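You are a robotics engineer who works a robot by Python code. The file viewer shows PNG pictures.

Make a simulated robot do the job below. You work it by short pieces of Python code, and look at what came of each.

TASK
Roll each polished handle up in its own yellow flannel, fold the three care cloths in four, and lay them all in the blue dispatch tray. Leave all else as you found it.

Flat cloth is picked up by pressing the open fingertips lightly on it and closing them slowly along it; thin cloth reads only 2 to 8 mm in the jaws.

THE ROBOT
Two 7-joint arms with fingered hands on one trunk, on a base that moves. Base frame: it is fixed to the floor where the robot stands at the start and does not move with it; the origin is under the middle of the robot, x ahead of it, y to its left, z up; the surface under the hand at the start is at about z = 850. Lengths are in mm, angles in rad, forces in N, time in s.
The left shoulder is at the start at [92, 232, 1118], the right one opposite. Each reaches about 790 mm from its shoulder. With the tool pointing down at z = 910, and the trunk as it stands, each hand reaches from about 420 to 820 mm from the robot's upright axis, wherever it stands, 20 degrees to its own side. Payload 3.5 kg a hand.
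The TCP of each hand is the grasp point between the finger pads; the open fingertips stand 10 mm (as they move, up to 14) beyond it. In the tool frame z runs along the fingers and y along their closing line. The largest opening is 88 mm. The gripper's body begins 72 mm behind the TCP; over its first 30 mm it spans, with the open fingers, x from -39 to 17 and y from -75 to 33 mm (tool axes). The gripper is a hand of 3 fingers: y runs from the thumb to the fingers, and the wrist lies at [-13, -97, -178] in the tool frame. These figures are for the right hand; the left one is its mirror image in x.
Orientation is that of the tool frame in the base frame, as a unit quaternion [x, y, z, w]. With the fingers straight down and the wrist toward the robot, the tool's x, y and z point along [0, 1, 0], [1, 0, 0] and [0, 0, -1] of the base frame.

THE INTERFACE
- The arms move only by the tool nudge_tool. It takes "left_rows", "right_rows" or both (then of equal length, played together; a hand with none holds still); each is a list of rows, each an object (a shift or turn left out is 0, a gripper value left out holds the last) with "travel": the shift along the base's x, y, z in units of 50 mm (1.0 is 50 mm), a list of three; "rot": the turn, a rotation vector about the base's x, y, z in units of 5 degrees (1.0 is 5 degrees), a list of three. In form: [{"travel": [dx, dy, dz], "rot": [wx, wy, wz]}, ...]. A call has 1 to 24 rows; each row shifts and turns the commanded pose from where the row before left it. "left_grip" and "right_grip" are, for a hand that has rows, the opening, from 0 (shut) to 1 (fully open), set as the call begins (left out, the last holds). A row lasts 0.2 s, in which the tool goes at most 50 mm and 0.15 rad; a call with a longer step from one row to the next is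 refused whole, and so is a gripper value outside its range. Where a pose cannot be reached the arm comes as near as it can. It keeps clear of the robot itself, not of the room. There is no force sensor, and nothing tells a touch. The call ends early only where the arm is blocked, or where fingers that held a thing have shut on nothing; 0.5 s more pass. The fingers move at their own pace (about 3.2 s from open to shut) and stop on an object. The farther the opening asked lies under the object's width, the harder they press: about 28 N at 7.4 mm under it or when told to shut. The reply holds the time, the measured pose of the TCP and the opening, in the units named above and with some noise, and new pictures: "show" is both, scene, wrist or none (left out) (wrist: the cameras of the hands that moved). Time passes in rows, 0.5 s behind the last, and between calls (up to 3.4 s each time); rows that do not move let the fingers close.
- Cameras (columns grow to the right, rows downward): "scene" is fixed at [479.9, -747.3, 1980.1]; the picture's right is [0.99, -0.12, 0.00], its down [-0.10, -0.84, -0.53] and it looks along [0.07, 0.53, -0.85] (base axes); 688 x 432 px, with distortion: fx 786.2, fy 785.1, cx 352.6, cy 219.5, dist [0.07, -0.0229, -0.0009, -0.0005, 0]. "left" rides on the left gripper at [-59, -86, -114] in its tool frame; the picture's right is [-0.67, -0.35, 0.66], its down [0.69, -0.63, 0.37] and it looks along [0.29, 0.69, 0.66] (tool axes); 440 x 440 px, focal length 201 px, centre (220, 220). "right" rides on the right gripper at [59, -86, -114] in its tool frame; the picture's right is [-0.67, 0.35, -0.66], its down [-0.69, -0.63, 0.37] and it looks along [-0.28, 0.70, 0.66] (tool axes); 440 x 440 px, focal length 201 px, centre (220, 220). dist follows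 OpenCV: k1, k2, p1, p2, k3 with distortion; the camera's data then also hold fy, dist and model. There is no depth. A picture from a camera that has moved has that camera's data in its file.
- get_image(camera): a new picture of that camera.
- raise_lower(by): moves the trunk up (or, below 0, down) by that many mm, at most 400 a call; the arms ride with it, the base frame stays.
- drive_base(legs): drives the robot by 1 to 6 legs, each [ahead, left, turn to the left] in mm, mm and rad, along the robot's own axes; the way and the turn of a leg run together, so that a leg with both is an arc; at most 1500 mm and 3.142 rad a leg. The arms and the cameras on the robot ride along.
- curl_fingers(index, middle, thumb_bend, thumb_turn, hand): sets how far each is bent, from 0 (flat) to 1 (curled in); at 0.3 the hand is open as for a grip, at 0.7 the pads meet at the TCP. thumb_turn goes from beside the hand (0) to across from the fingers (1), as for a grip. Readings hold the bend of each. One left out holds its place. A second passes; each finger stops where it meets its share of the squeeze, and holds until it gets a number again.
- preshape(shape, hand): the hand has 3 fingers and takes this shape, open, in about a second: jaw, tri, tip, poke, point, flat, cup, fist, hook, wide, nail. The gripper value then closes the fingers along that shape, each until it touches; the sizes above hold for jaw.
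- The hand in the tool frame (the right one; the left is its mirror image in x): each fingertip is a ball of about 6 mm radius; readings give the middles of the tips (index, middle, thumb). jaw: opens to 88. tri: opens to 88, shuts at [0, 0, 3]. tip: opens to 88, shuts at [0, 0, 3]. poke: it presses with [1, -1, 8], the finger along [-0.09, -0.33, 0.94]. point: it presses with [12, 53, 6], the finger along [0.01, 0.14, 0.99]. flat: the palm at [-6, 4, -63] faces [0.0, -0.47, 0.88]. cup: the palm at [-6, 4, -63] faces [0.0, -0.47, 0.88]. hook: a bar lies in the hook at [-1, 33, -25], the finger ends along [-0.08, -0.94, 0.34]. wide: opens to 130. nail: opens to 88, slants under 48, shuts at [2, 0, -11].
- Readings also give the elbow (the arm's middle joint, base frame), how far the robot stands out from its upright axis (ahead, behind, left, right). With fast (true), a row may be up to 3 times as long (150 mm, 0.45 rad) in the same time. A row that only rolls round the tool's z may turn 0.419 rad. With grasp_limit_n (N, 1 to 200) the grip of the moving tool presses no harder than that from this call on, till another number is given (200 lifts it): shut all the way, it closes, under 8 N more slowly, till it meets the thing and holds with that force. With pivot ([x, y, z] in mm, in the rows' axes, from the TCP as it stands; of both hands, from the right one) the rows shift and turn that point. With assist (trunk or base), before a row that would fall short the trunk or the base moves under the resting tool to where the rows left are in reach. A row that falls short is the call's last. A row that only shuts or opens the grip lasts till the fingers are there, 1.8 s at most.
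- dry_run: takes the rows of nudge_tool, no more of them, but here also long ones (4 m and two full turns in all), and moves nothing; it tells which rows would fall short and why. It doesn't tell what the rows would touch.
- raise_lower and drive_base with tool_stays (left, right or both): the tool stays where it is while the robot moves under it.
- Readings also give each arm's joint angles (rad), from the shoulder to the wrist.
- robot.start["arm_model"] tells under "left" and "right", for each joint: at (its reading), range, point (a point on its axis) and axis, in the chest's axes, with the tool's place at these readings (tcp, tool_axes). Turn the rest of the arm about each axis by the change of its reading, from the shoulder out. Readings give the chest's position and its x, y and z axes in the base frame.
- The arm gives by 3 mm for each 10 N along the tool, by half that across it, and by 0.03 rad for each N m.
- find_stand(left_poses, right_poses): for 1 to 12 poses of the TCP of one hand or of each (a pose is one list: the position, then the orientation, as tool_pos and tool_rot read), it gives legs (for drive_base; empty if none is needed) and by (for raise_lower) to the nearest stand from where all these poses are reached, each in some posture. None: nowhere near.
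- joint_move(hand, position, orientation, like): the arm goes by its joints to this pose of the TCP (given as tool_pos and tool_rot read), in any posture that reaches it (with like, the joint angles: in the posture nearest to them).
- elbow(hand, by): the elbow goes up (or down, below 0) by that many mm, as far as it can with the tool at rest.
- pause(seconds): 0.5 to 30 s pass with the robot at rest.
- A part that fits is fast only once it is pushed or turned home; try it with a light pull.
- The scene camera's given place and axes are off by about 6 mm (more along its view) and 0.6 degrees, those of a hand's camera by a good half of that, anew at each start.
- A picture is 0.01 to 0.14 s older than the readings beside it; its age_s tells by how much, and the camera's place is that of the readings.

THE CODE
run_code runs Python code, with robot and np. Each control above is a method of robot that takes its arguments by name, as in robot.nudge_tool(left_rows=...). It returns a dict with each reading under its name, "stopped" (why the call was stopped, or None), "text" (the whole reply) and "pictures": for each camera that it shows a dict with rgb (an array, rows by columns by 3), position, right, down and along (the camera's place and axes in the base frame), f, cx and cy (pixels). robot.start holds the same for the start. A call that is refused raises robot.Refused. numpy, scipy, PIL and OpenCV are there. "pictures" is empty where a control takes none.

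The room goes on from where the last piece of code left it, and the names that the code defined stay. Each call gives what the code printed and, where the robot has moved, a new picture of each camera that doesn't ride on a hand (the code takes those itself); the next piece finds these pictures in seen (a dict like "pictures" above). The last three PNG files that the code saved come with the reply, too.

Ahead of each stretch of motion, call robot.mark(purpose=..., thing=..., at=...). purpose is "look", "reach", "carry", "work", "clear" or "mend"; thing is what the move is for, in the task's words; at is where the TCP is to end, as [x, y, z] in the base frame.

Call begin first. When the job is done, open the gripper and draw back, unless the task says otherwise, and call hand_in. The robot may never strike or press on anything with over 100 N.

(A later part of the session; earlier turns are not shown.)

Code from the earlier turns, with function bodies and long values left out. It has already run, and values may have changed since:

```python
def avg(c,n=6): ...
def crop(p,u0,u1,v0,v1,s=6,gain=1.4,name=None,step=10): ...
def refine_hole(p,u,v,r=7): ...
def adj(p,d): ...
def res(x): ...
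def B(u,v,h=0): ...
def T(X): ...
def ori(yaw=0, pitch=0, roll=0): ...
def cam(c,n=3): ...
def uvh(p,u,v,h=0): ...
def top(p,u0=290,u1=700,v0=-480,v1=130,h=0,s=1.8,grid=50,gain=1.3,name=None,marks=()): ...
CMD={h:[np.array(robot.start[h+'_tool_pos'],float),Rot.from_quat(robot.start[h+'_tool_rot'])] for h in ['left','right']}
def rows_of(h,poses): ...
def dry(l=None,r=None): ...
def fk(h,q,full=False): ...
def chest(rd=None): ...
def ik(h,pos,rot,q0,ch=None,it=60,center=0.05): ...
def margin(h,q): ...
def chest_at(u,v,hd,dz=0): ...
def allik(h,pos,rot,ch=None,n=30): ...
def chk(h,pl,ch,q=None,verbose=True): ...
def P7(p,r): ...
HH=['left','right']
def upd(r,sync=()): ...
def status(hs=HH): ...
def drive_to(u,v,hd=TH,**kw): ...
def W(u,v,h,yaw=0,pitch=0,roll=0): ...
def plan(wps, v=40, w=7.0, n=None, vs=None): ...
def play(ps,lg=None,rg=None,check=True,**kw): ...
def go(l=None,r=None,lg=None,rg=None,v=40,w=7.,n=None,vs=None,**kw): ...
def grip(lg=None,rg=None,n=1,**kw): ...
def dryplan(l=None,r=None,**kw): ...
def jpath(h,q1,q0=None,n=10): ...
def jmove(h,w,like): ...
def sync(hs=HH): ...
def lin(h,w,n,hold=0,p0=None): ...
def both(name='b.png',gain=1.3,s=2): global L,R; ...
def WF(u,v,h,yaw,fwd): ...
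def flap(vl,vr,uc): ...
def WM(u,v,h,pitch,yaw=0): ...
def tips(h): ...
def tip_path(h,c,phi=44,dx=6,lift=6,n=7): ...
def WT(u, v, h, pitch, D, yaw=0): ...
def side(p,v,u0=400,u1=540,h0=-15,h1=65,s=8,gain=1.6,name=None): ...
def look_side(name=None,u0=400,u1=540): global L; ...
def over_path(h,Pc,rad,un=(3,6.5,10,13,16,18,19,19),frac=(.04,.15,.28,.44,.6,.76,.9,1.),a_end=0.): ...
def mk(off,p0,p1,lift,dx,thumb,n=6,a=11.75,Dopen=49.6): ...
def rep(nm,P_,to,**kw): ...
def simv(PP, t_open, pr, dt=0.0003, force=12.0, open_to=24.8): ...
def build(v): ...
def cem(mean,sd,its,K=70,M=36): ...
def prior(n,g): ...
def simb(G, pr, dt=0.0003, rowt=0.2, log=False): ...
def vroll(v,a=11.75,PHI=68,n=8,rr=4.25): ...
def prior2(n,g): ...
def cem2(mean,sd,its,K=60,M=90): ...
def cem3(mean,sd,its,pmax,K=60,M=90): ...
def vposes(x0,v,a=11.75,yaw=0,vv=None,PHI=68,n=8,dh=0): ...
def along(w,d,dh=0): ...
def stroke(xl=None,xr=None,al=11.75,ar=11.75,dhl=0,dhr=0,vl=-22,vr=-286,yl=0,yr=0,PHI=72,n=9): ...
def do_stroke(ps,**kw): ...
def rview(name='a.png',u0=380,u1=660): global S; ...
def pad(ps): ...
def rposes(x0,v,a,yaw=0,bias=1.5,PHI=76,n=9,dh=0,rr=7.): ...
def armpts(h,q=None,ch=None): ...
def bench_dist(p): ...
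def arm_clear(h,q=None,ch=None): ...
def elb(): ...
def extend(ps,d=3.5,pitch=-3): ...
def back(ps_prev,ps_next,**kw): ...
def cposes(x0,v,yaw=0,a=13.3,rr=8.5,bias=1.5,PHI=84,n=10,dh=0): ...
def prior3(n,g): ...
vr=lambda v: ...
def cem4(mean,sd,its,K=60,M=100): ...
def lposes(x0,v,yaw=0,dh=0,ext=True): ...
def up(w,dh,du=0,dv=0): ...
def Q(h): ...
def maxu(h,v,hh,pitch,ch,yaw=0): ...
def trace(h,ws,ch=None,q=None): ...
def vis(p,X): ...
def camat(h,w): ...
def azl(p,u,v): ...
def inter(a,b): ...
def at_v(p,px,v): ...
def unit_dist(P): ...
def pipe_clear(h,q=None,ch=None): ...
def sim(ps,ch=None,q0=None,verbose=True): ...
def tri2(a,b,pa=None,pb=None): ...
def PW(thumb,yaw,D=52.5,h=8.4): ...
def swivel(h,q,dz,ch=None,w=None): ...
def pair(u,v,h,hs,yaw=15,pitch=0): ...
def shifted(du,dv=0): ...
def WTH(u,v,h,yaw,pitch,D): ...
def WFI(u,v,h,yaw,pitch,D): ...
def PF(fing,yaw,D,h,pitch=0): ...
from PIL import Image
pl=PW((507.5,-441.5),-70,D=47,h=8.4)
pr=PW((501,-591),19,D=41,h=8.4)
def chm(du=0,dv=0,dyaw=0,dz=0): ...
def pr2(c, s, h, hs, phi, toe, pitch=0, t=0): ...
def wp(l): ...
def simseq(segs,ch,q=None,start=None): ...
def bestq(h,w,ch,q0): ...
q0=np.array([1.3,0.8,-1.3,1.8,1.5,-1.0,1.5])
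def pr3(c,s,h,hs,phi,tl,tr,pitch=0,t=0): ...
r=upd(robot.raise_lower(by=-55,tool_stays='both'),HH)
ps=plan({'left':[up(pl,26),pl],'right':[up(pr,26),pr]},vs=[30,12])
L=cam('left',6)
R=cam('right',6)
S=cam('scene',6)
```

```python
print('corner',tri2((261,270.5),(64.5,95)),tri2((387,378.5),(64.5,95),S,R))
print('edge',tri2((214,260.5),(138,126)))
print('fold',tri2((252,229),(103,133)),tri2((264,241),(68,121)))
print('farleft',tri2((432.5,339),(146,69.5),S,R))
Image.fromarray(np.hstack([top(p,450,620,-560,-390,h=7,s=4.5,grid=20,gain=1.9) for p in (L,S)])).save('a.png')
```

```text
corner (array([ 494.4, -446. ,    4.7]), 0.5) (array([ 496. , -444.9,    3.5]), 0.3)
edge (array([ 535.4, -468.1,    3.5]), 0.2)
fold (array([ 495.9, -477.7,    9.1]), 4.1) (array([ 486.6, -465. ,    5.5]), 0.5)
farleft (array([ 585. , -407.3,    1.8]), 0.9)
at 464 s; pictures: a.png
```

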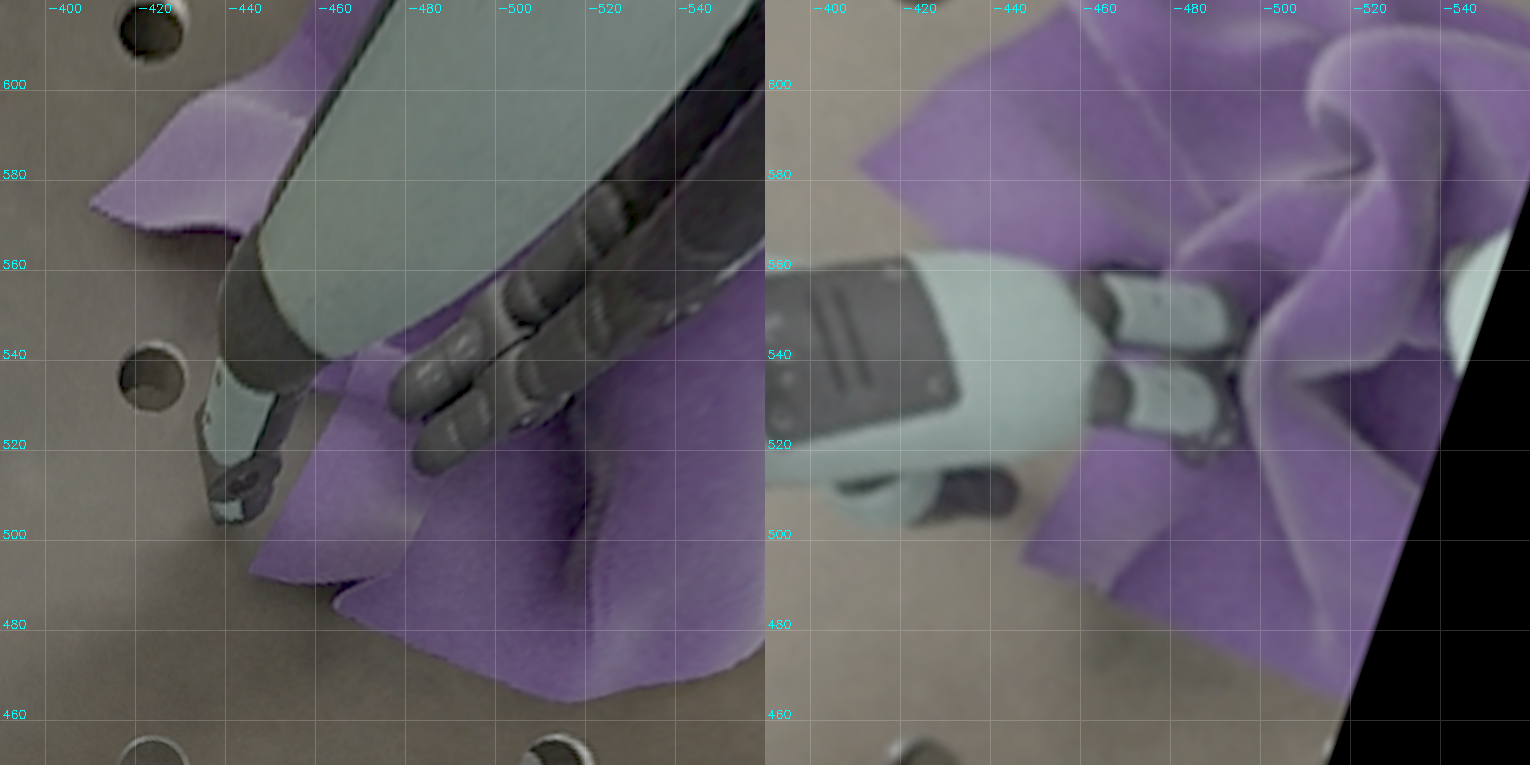

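```python
pl=PW((499,-455),-45,D=41,h=8.4)
robot.mark(purpose='mend',thing='purple care cloth',at=[float(x) for x in pl[0]])
go(l=[up(CMD['left'],13),up(pl,16)],lg=28.5,vs=[12,12])
status(['left'])
L=cam('left',6);R=cam('right',6);S=cam('scene',6)
tp=tips('left')
Image.fromarray(np.hstack([top(p,450,620,-560,-390,h=5,s=4.5,grid=20,gain=1.9,marks=[t[:2] for t in tp]) for p in (L,R)])).save('a.png')
print(tp)
```

```text
left uvh [ 514.2 -469.4   23.5] err [ 0.7  0.1 -0.9] rot err [ 0.3  0.3 -0.1] gap 28.8 bend [0.57, 0.57, 0.57, 1.0] 
     tips [[525.2, -487.5, 20.5], [535.1, -478.0, 19.3], [499.5, -454.4, 20.6]] q [1.897, -0.08, -1.602, 0.918, 1.588, -0.916, 1.04]
(array([ 530.13, -482.75,   19.9 ]), array([ 499.48, -454.36,   20.55]))
at 466 s; pictures: scene, a.png
```

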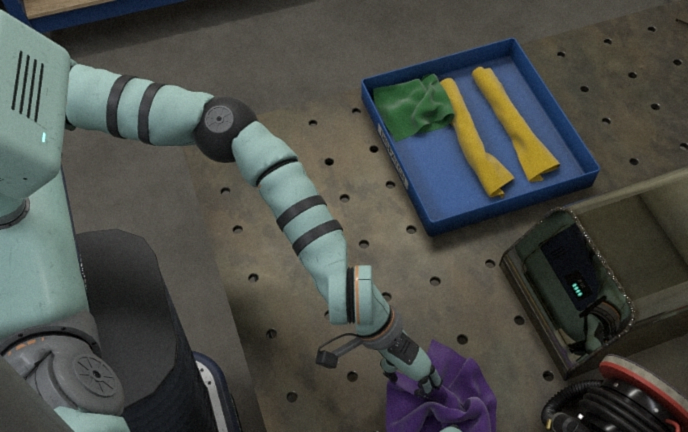

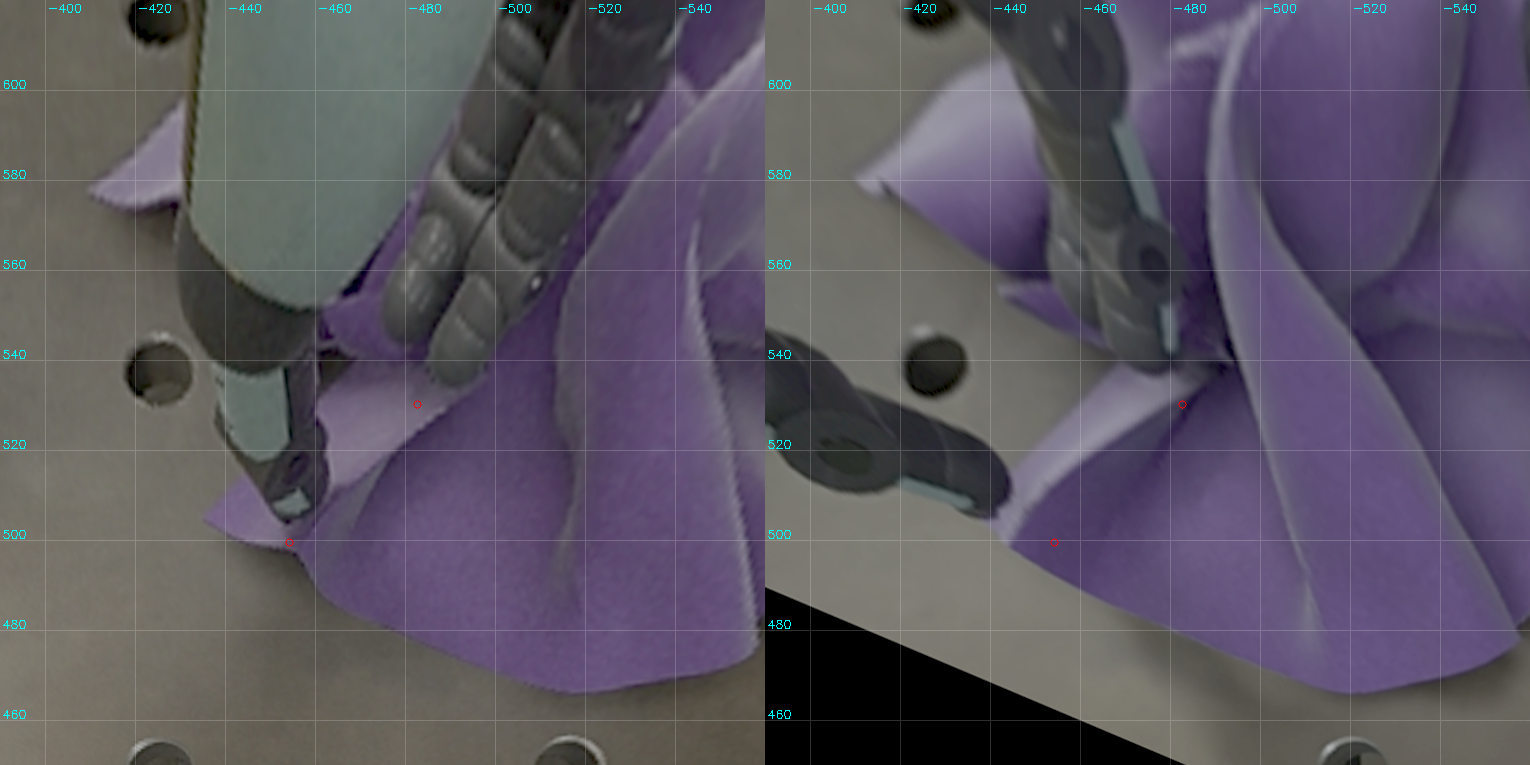

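```python
a0=WTH(506.5,-448,17,-55,9,43);a1=WTH(506.5,-448,6.5,-56,12,43);pl=PW((506.5,-448),-56,D=43,h=8.4)
robot.mark(purpose='reach',thing='purple care cloth',at=[float(x) for x in pl[0]])
play({'left':lin('left',a0,2)+lin('left',a1,2,0,a0)+lin('left',pl,3,0,a1)})
status(['left'])
L=cam('left',6);R=cam('right',6);S=cam('scene',6)
tp=tips('left')
Image.fromarray(np.hstack([top(p,450,620,-560,-390,h=5,s=4.5,grid=20,gain=1.9,marks=[t[:2] for t in tp]) for p in (L,R)])).save('a.png')
crop(R,130,250,200,320,s=8,gain=1.9,name='b.png')
```

```text
left uvh [ 520.  -465.7   10.4] err [1.4 0.2 2. ] rot err [ 0.1  0.  -0. ] gap 27.8 bend [0.57, 0.58, 0.59, 1.0] 
     tips [[527.3, -485.5, 7.5], [538.0, -478.0, 7.4], [507.9, -446.9, 8.0]] q [1.831, -0.072, -1.571, 0.86, 1.679, -0.827, 0.67]
at 468 s; pictures: scene, a.png, b.png
```

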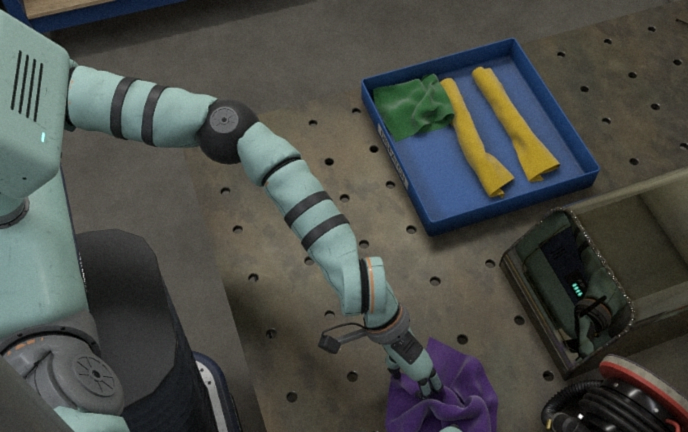

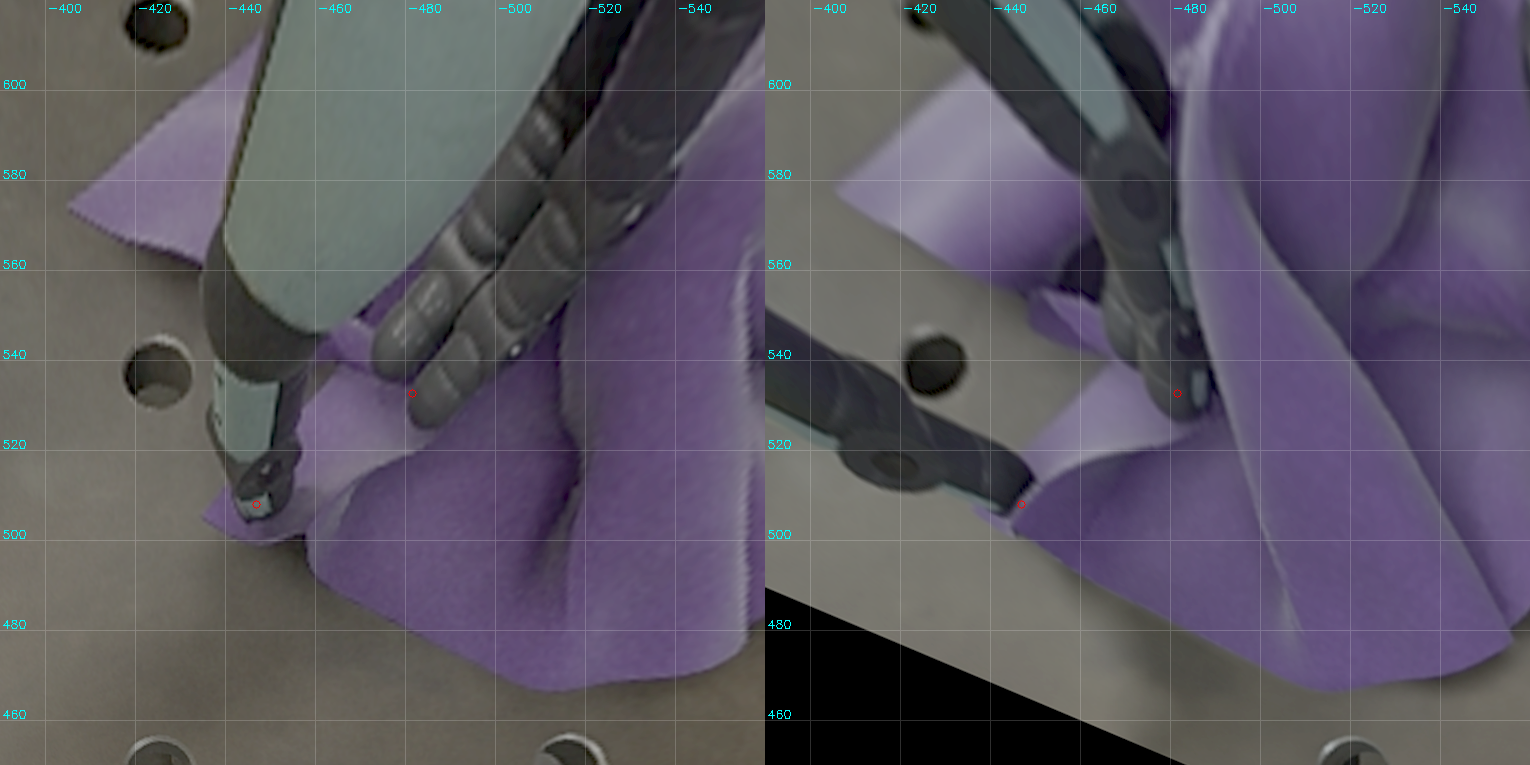

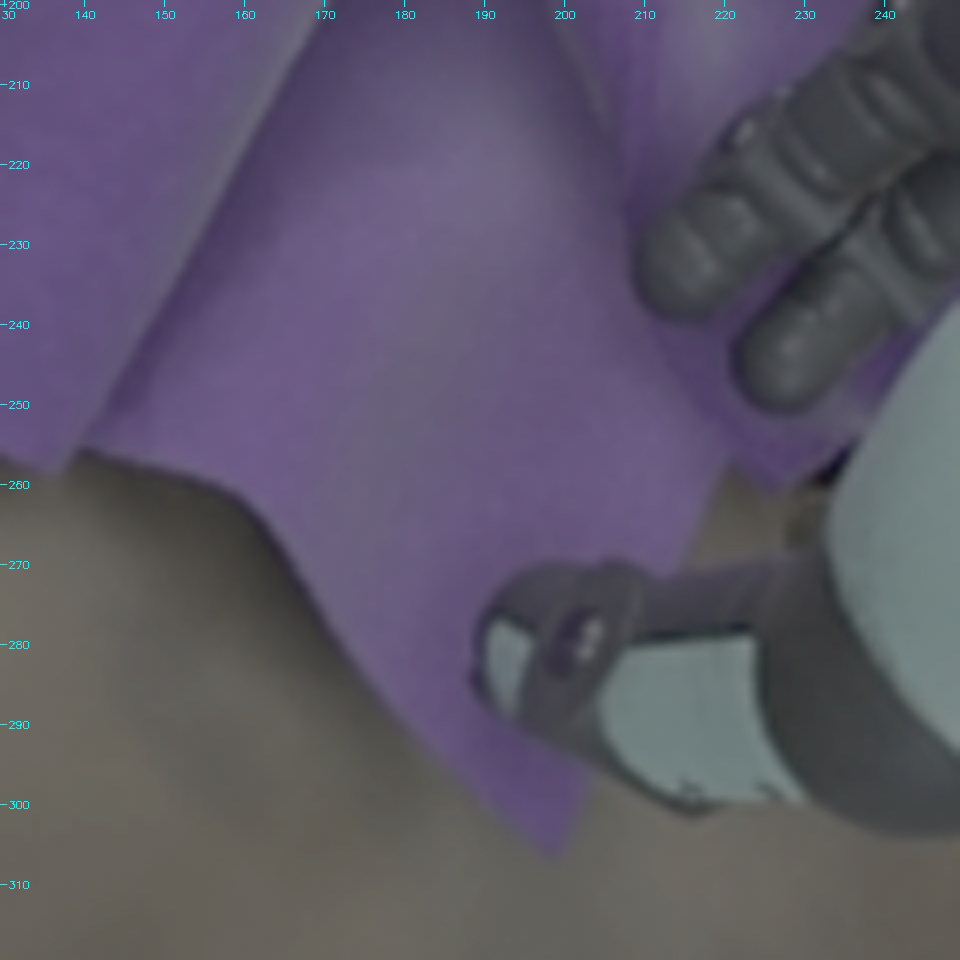

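```python
b0=WTH(501,-591,6.3,19,17,41);b1=WTH(479,-592,6.3,16,17,41)
robot.mark(purpose='work',thing='purple care cloth',at=[float(x) for x in b1[0]])
ps={'right':lin('right',b0,2)+lin('right',b1,3,0,b0)}
sim(ps)
play(ps)
status(['right'])
L=cam('left',6);R=cam('right',6)
tp=tips('right')
Image.fromarray(np.hstack([top(p,440,600,-660,-500,h=5,s=4.5,grid=20,gain=1.9,marks=[t[:2] for t in tp]) for p in (L,R)])).save('a.png')
crop(R,130,250,200,320,s=8,gain=1.9,name='b.png')
```

```text
right 5 err 0 margin 0.47 bench 156 pipe 78 dq 0.40 q [ 0.18  1.71 -0.45  2.05  0.73 -0.31  1.03] elbow [ 126. -741.  286.]
right uvh [ 497.8 -585.8   15.8] err [0.6 1.  1.1] rot err [0.1 0.  0.1] gap 25.7 bend [0.57, 0.57, 0.59, 1.0] 
     tips [[514.6, -576.0, 18.7], [519.1, -589.4, 19.2], [481.3, -591.8, 7.2]] q [0.164, 1.723, -0.428, 2.061, 0.709, -0.305, 1.061]
at 470 s; pictures: scene, a.png, b.png
```

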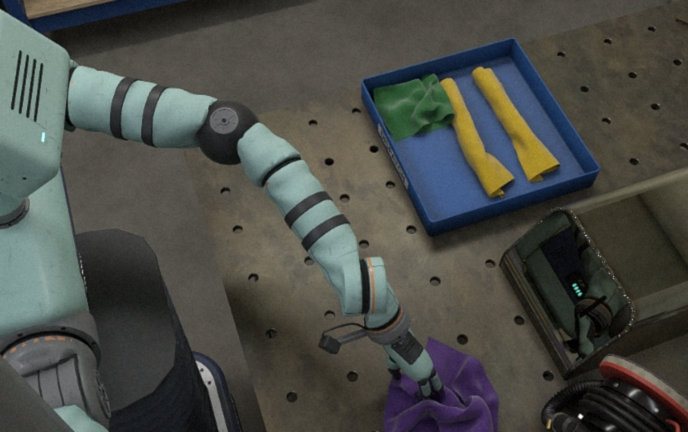

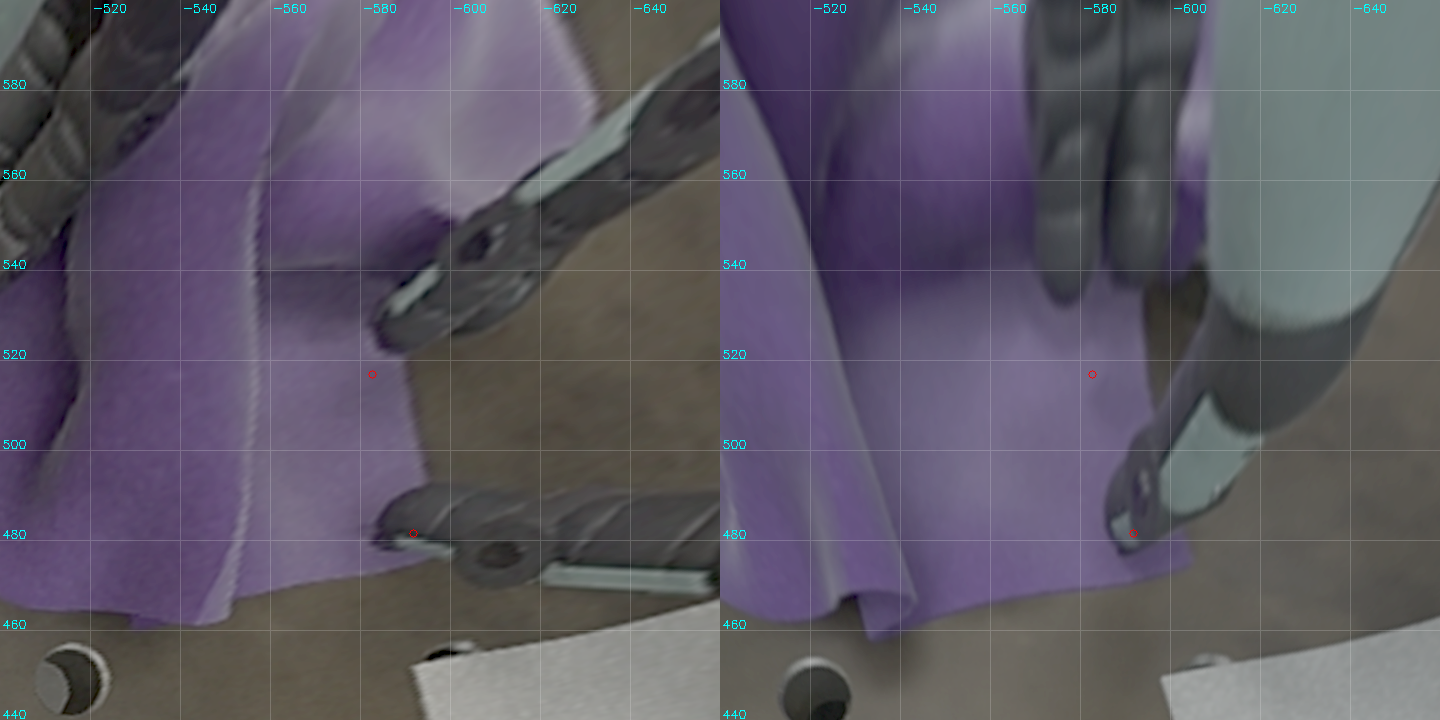

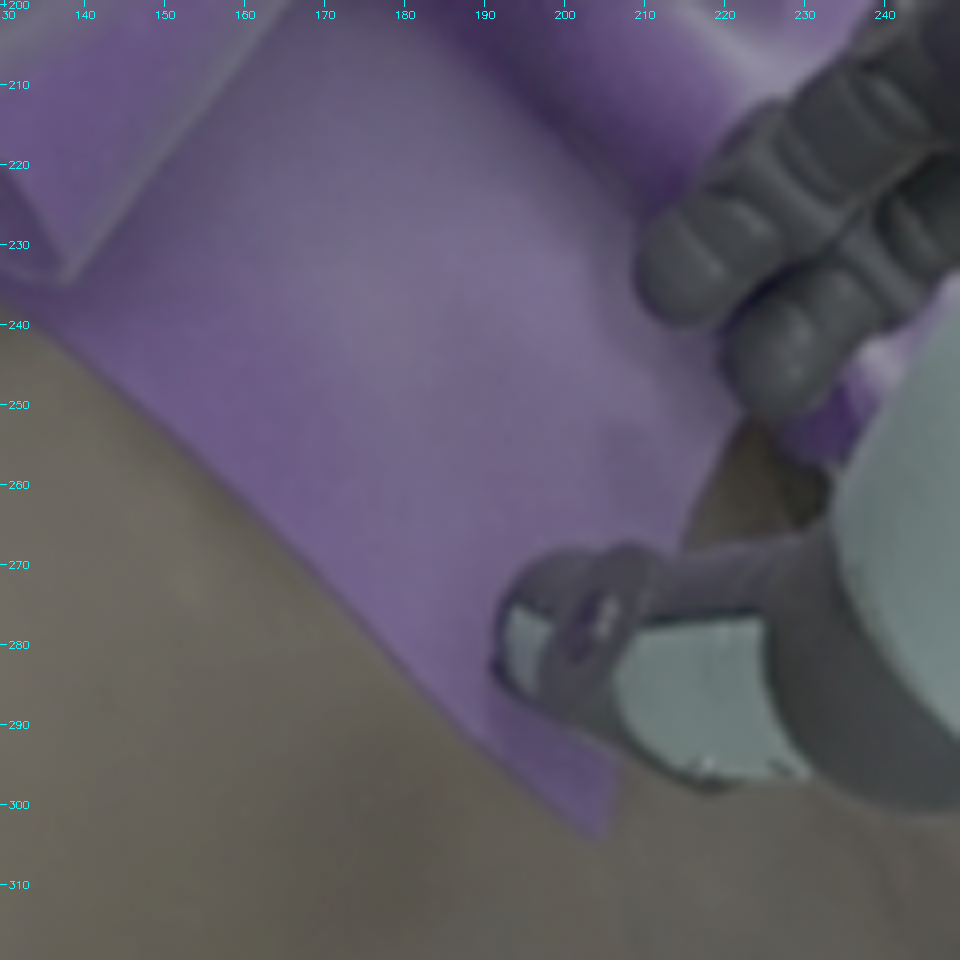

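```python
pr=PW((479.5,-592),19,D=44,h=8.4)
robot.mark(purpose='reach',thing='purple care cloth',at=[float(x) for x in pr[0]])
play({'right':lin('right',pr,3)},rg=32)
status(['right'])
play({'left':lin('left',along(pl,7),6,2),'right':lin('right',along(pr,8),6,2)},lg=0,rg=0,grasp_limit_n=15)
status()
both('b.png',gain=1.7)
```

```text
right uvh [ 500.8 -584.7    9.7] err [0.5 0.2 1.3] rot err [-0.1  0.1 -0.1] gap 34.6 bend [0.57, 0.57, 0.54, 1.0] 
     tips [[517.1, -574.0, 6.9], [523.6, -586.3, 6.1], [476.6, -593.7, 6.4]] q [0.693, 1.688, -0.822, 1.967, 1.531, -0.675, 0.497]
left uvh [ 523.4 -471.3   10.3] err [1.  0.4 1.9] rot err [ 0.3  0.2 -0. ] gap 0.0 bend [0.7, 0.72, 0.7, 1.0] 
     tips [[520.9, -475.8, 7.4], [532.8, -465.2, 7.0], [516.9, -463.0, 7.1]] q [1.822, -0.112, -1.546, 0.782, 1.709, -0.845, 0.609]
right uvh [ 507.5 -581.9    9.7] err [-0.4  0.3  1.3] rot err [-0.1 -0.1 -0.1] gap 4.4 bend [0.7, 0.71, 0.68, 1.0] 
     tips [[512.4, -577.1, 7.2], [513.9, -589.5, 8.4], [502.3, -583.1, 10.0]] q [0.71, 1.66, -0.822, 1.95, 1.529, -0.702, 0.504]
at 473 s; pictures: scene, b.png
```

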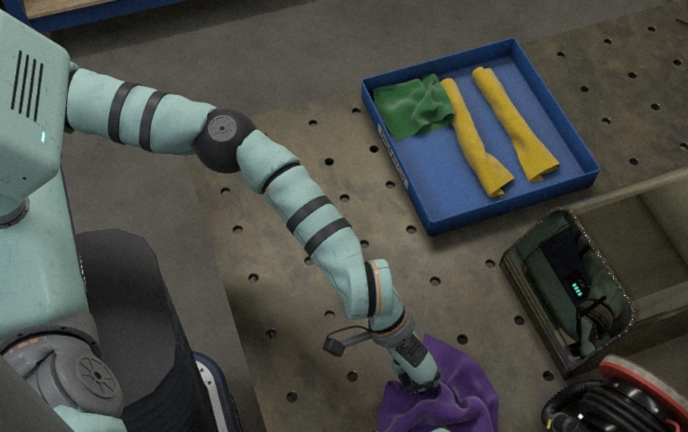

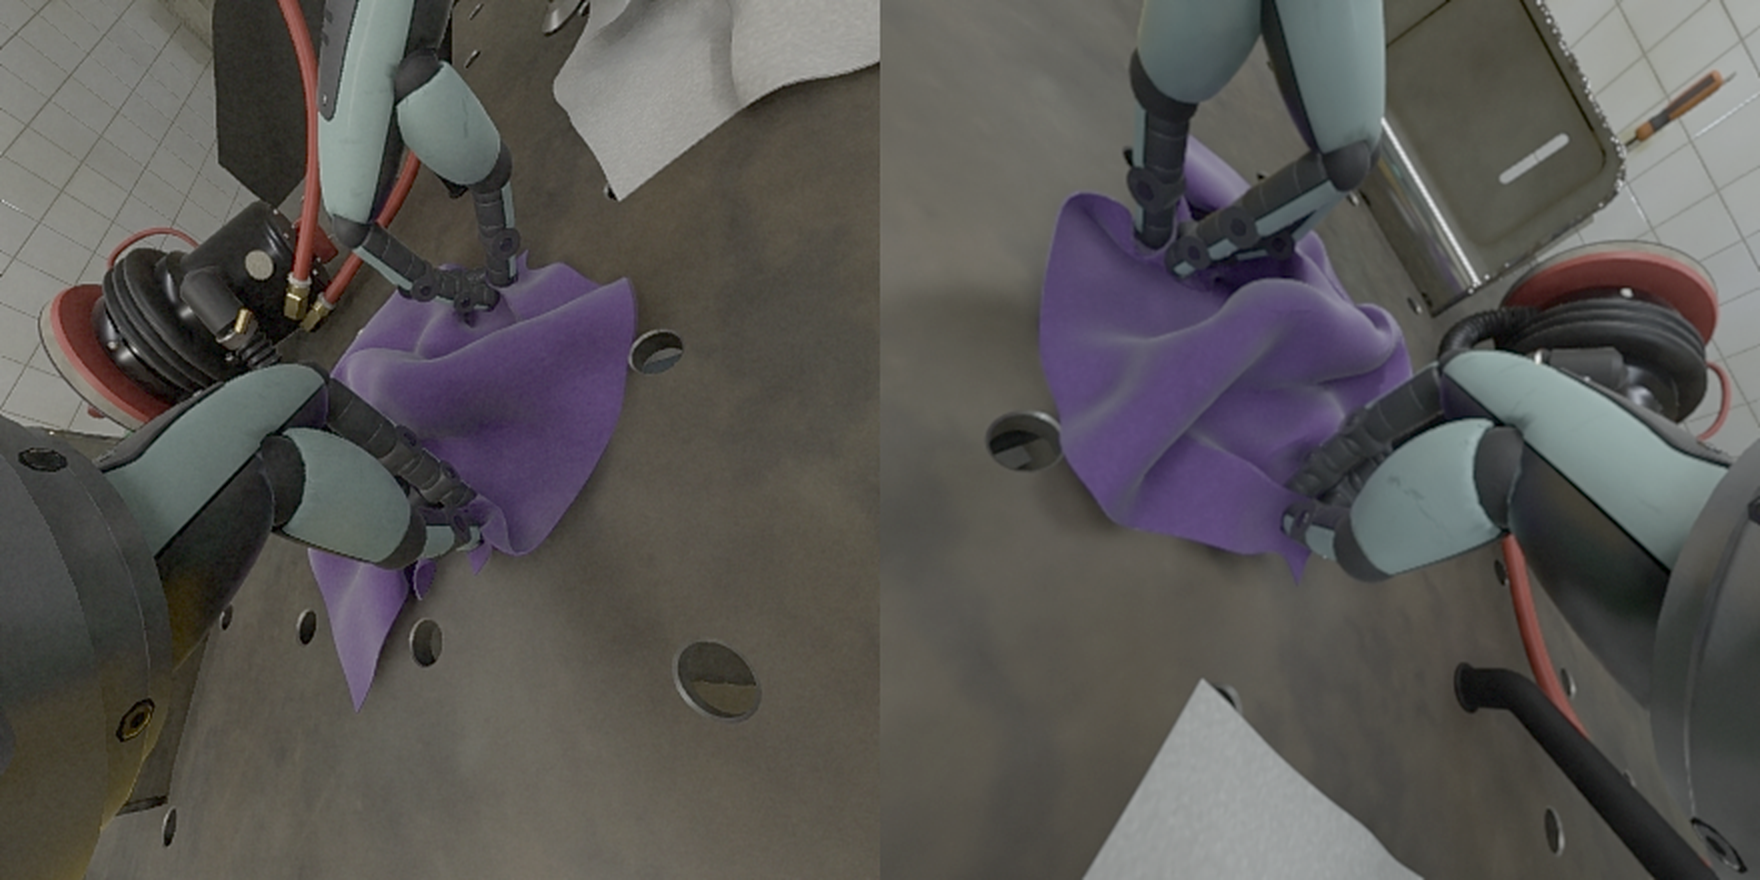

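```python
a=[(up(CMD['left'],25,0,5),up(CMD['right'],25,-3,2)),(W(505,-405,105,-46,-6),W(480,-560,105,20,-6))]
ps=plan(wp(a),vs=[14,28]);sim(ps)
robot.mark(purpose='carry',thing='purple care cloth',at=[float(x) for x in a[-1][0][0]])
play(ps)
status()
both('b.png',gain=1.7)
```

```text
left 7 err 0 margin 0.29 bench 193 pipe 420 dq 0.13 q [ 1.99  0.19 -1.5   1.22  1.79 -1.14  1.05] elbow [386. -65. 332.]
right 7 err 0 margin 0.46 bench 193 pipe 82 dq 0.09 q [ 0.89  1.78 -0.74  2.06  1.88 -1.05  0.57] elbow [ 158. -729.  330.]
left uvh [ 505.8 -404.8  104. ] err [ 0.8  0.2 -1. ] rot err [0.  0.3 0. ] gap 0.0 bend [0.7, 0.72, 0.7, 1.0] 
     tips [[503.0, -408.4, 99.8], [513.7, -398.2, 101.3], [500.0, -399.2, 102.0]] q [2.056, 0.204, -1.581, 1.248, 1.841, -1.068, 1.052]
right uvh [ 480.4 -559.7  104.7] err [ 0.4  0.3 -0.3] rot err [ 0.3 -0.1 -0.3] gap 0.5 bend [0.7, 0.71, 0.71, 1.0] 
     tips [[482.4, -553.1, 101.3], [487.5, -568.0, 101.8], [477.2, -561.6, 104.0]] q [0.883, 1.805, -0.733, 2.077, 1.881, -1.031, 0.579]
at 475 s; pictures: scene, b.png
```

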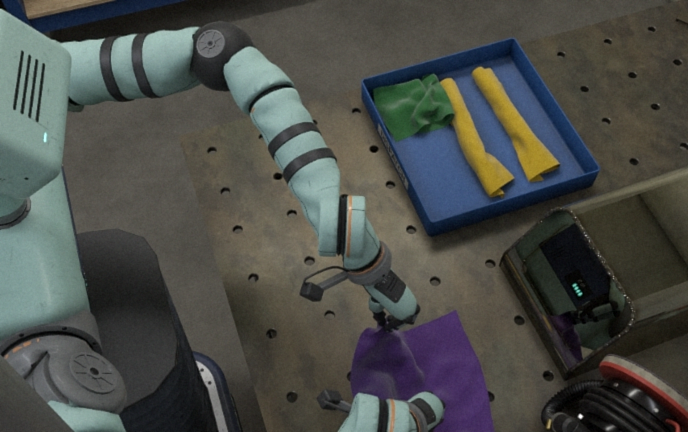

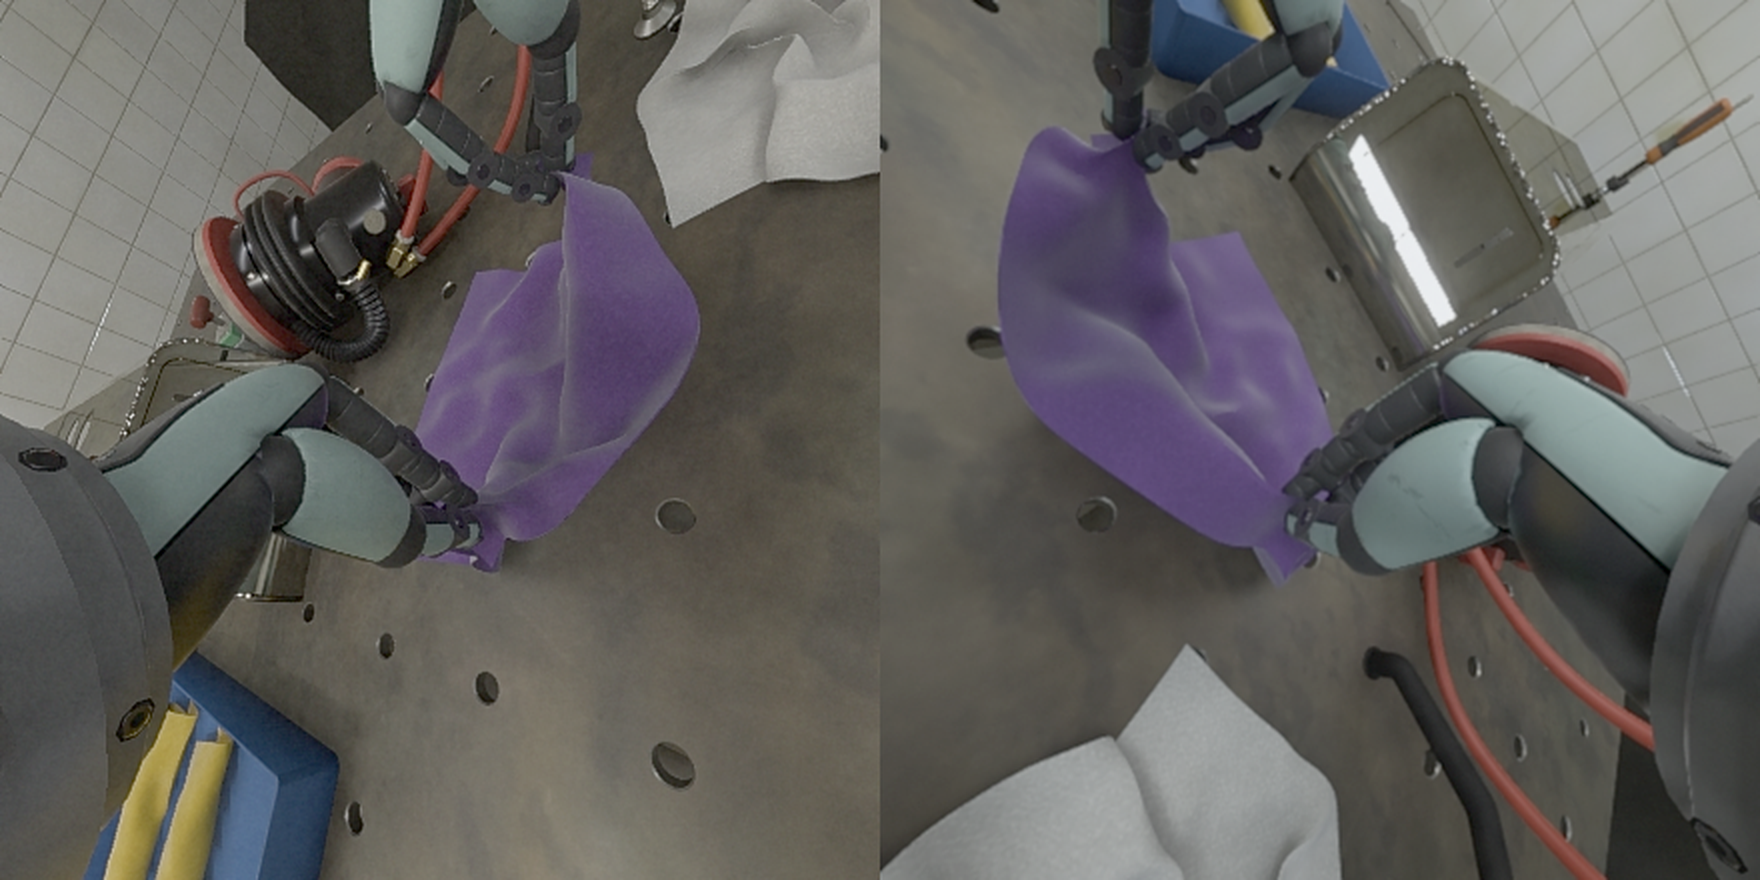

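```python
C=(512,-270);PH=-45
hang=pr3(C,-80,228,96,PH,20,30,-18)
robot.mark(purpose='carry',thing='purple care cloth',at=[float(x) for x in hang[0][0]])
r=upd(robot.raise_lower(by=55),HH);print(r['stopped'],T(chest()[0]));status()
a=[pr3((478,-400),0,222,88,-24,28,30,-14),hang]
ps=plan(wp(a),v=34);sim(ps)
play(ps)
status()
both('b.png',gain=1.7)
```

```text
None [  25.97 -203.92  321.8 ]
left uvh [ 506.3 -403.9  157.6] err [0. 0. 0.] rot err [0. 0. 0.] gap 0.0 bend [0.7, 0.72, 0.7, 1.0] 
     tips [[503.5, -407.5, 153.4], [514.3, -397.3, 154.9], [500.5, -398.3, 155.6]] q [1.751, 0.119, -1.241, 1.136, 1.639, -1.358, 1.007]
right uvh [ 480.3 -559.8  158.5] err [0. 0. 0.] rot err [0. 0. 0.] gap 0.5 bend [0.7, 0.71, 0.71, 1.0] 
     tips [[482.3, -553.3, 155.0], [487.4, -568.2, 155.6], [477.1, -561.7, 157.8]] q [0.78, 1.658, -0.635, 1.998, 1.85, -1.162, 0.609]
left 11 err 0 margin 0.55 bench 344 pipe 470 dq 0.10 q [ 1.6   0.76 -1.03  1.52  2.18 -1.77  0.53] elbow [370. 130. 360.]
right 11 err 0 margin 0.25 bench 361 pipe 98 dq 0.23 q [ 1.87  0.97 -1.3   2.2   2.23 -1.95  2.53] elbow [ 336. -571.  439.]
left uvh [ 523.1 -145.7  229.5] err [-0.2 -0.2  1.5] rot err [-0.3  0.5 -0. ] gap 0.0 bend [0.7, 0.72, 0.7, 1.0] 
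     tips [[518.9, -147.4, 225.3], [532.5, -141.6, 226.6], [519.3, -138.3, 229.1]] q [1.618, 0.766, -1.047, 1.534, 2.192, -1.763, 0.531]
right uvh [ 387.5 -280.6  229.3] err [-0.1  0.7  1.3] rot err [0.  0.3 0.2] gap 0.4 bend [0.7, 0.71, 0.71, 1.0] 
     tips [[392.0, -276.1, 225.1], [387.7, -291.2, 226.0], [385.4, -280.2, 229.6]] q [1.813, 0.963, -1.22, 2.213, 2.269, -2.032, 2.574]
at 480 s; pictures: scene, b.png
```

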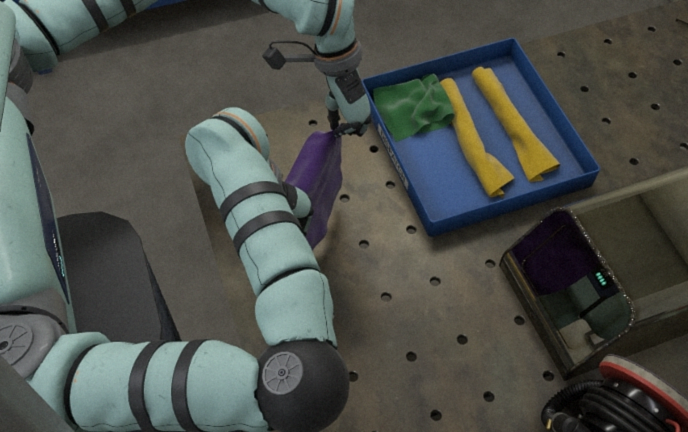

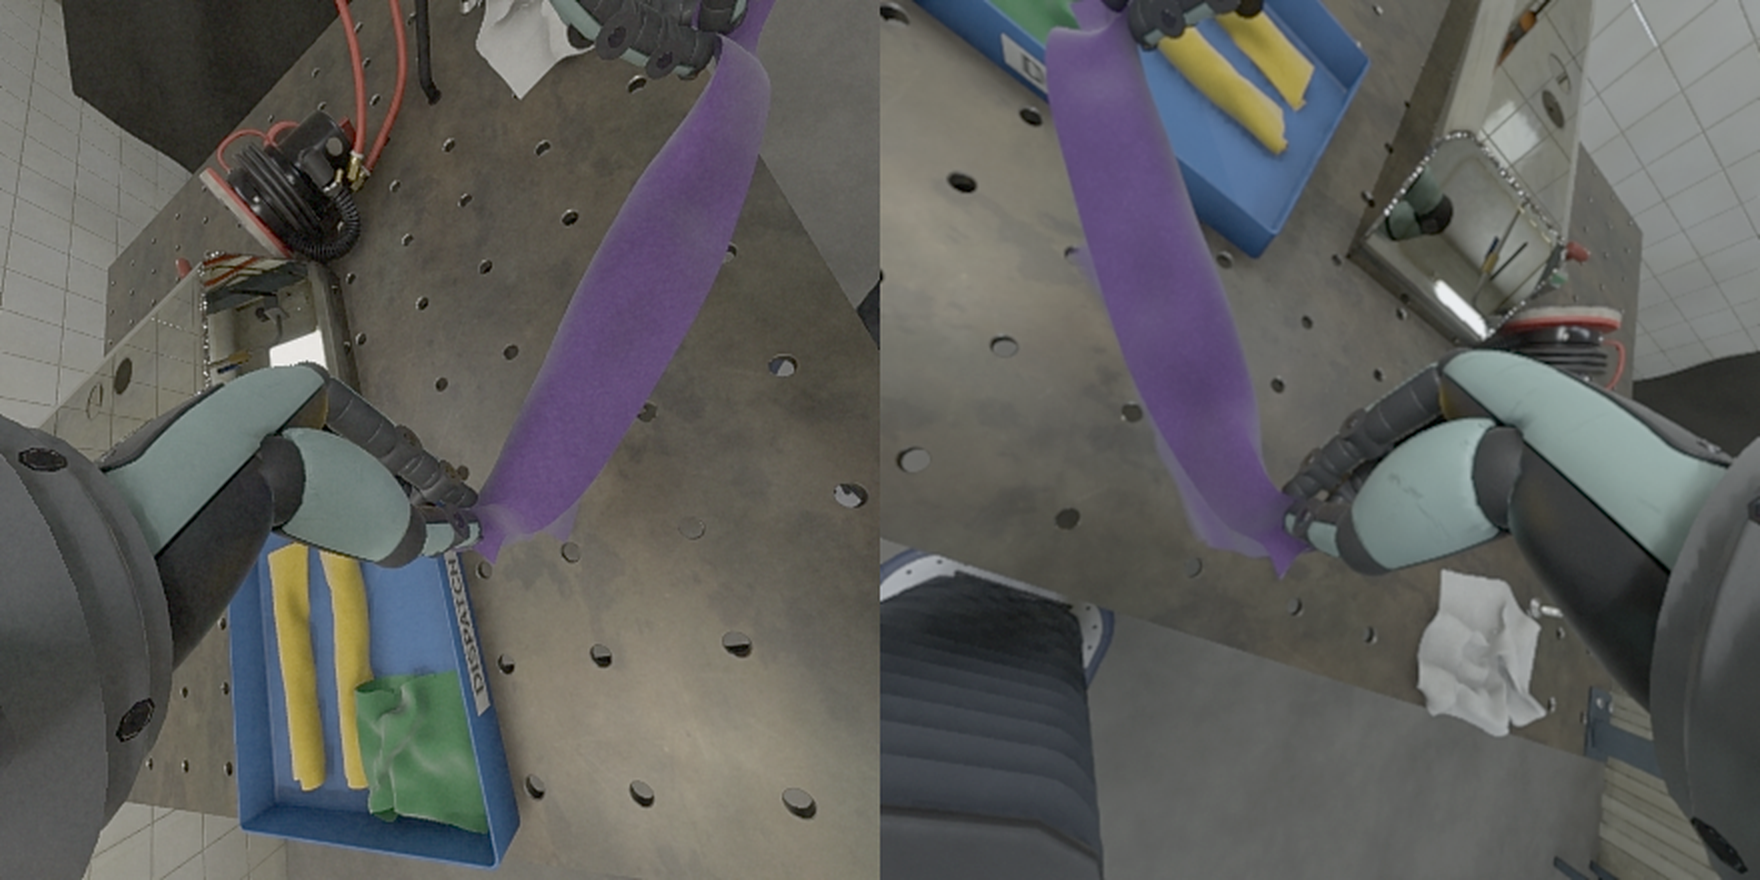

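```python
L=cam('left',6);R=cam('right',6);S=cam('scene',6)
LH1,RH1=L,R
a=crop(L,220,400,0,300,s=4,gain=1.8);b=crop(R,70,250,0,300,s=4,gain=1.8)
Image.fromarray(np.hstack([a,b])).save('a.png')
crop(S,260,380,110,260,s=7,gain=1.8,name='b.png')
crop(R,255,345,275,380,s=10,gain=1.2,name='c.png')
```

```text
at 482 s; pictures: a.png, b.png, c.png
```

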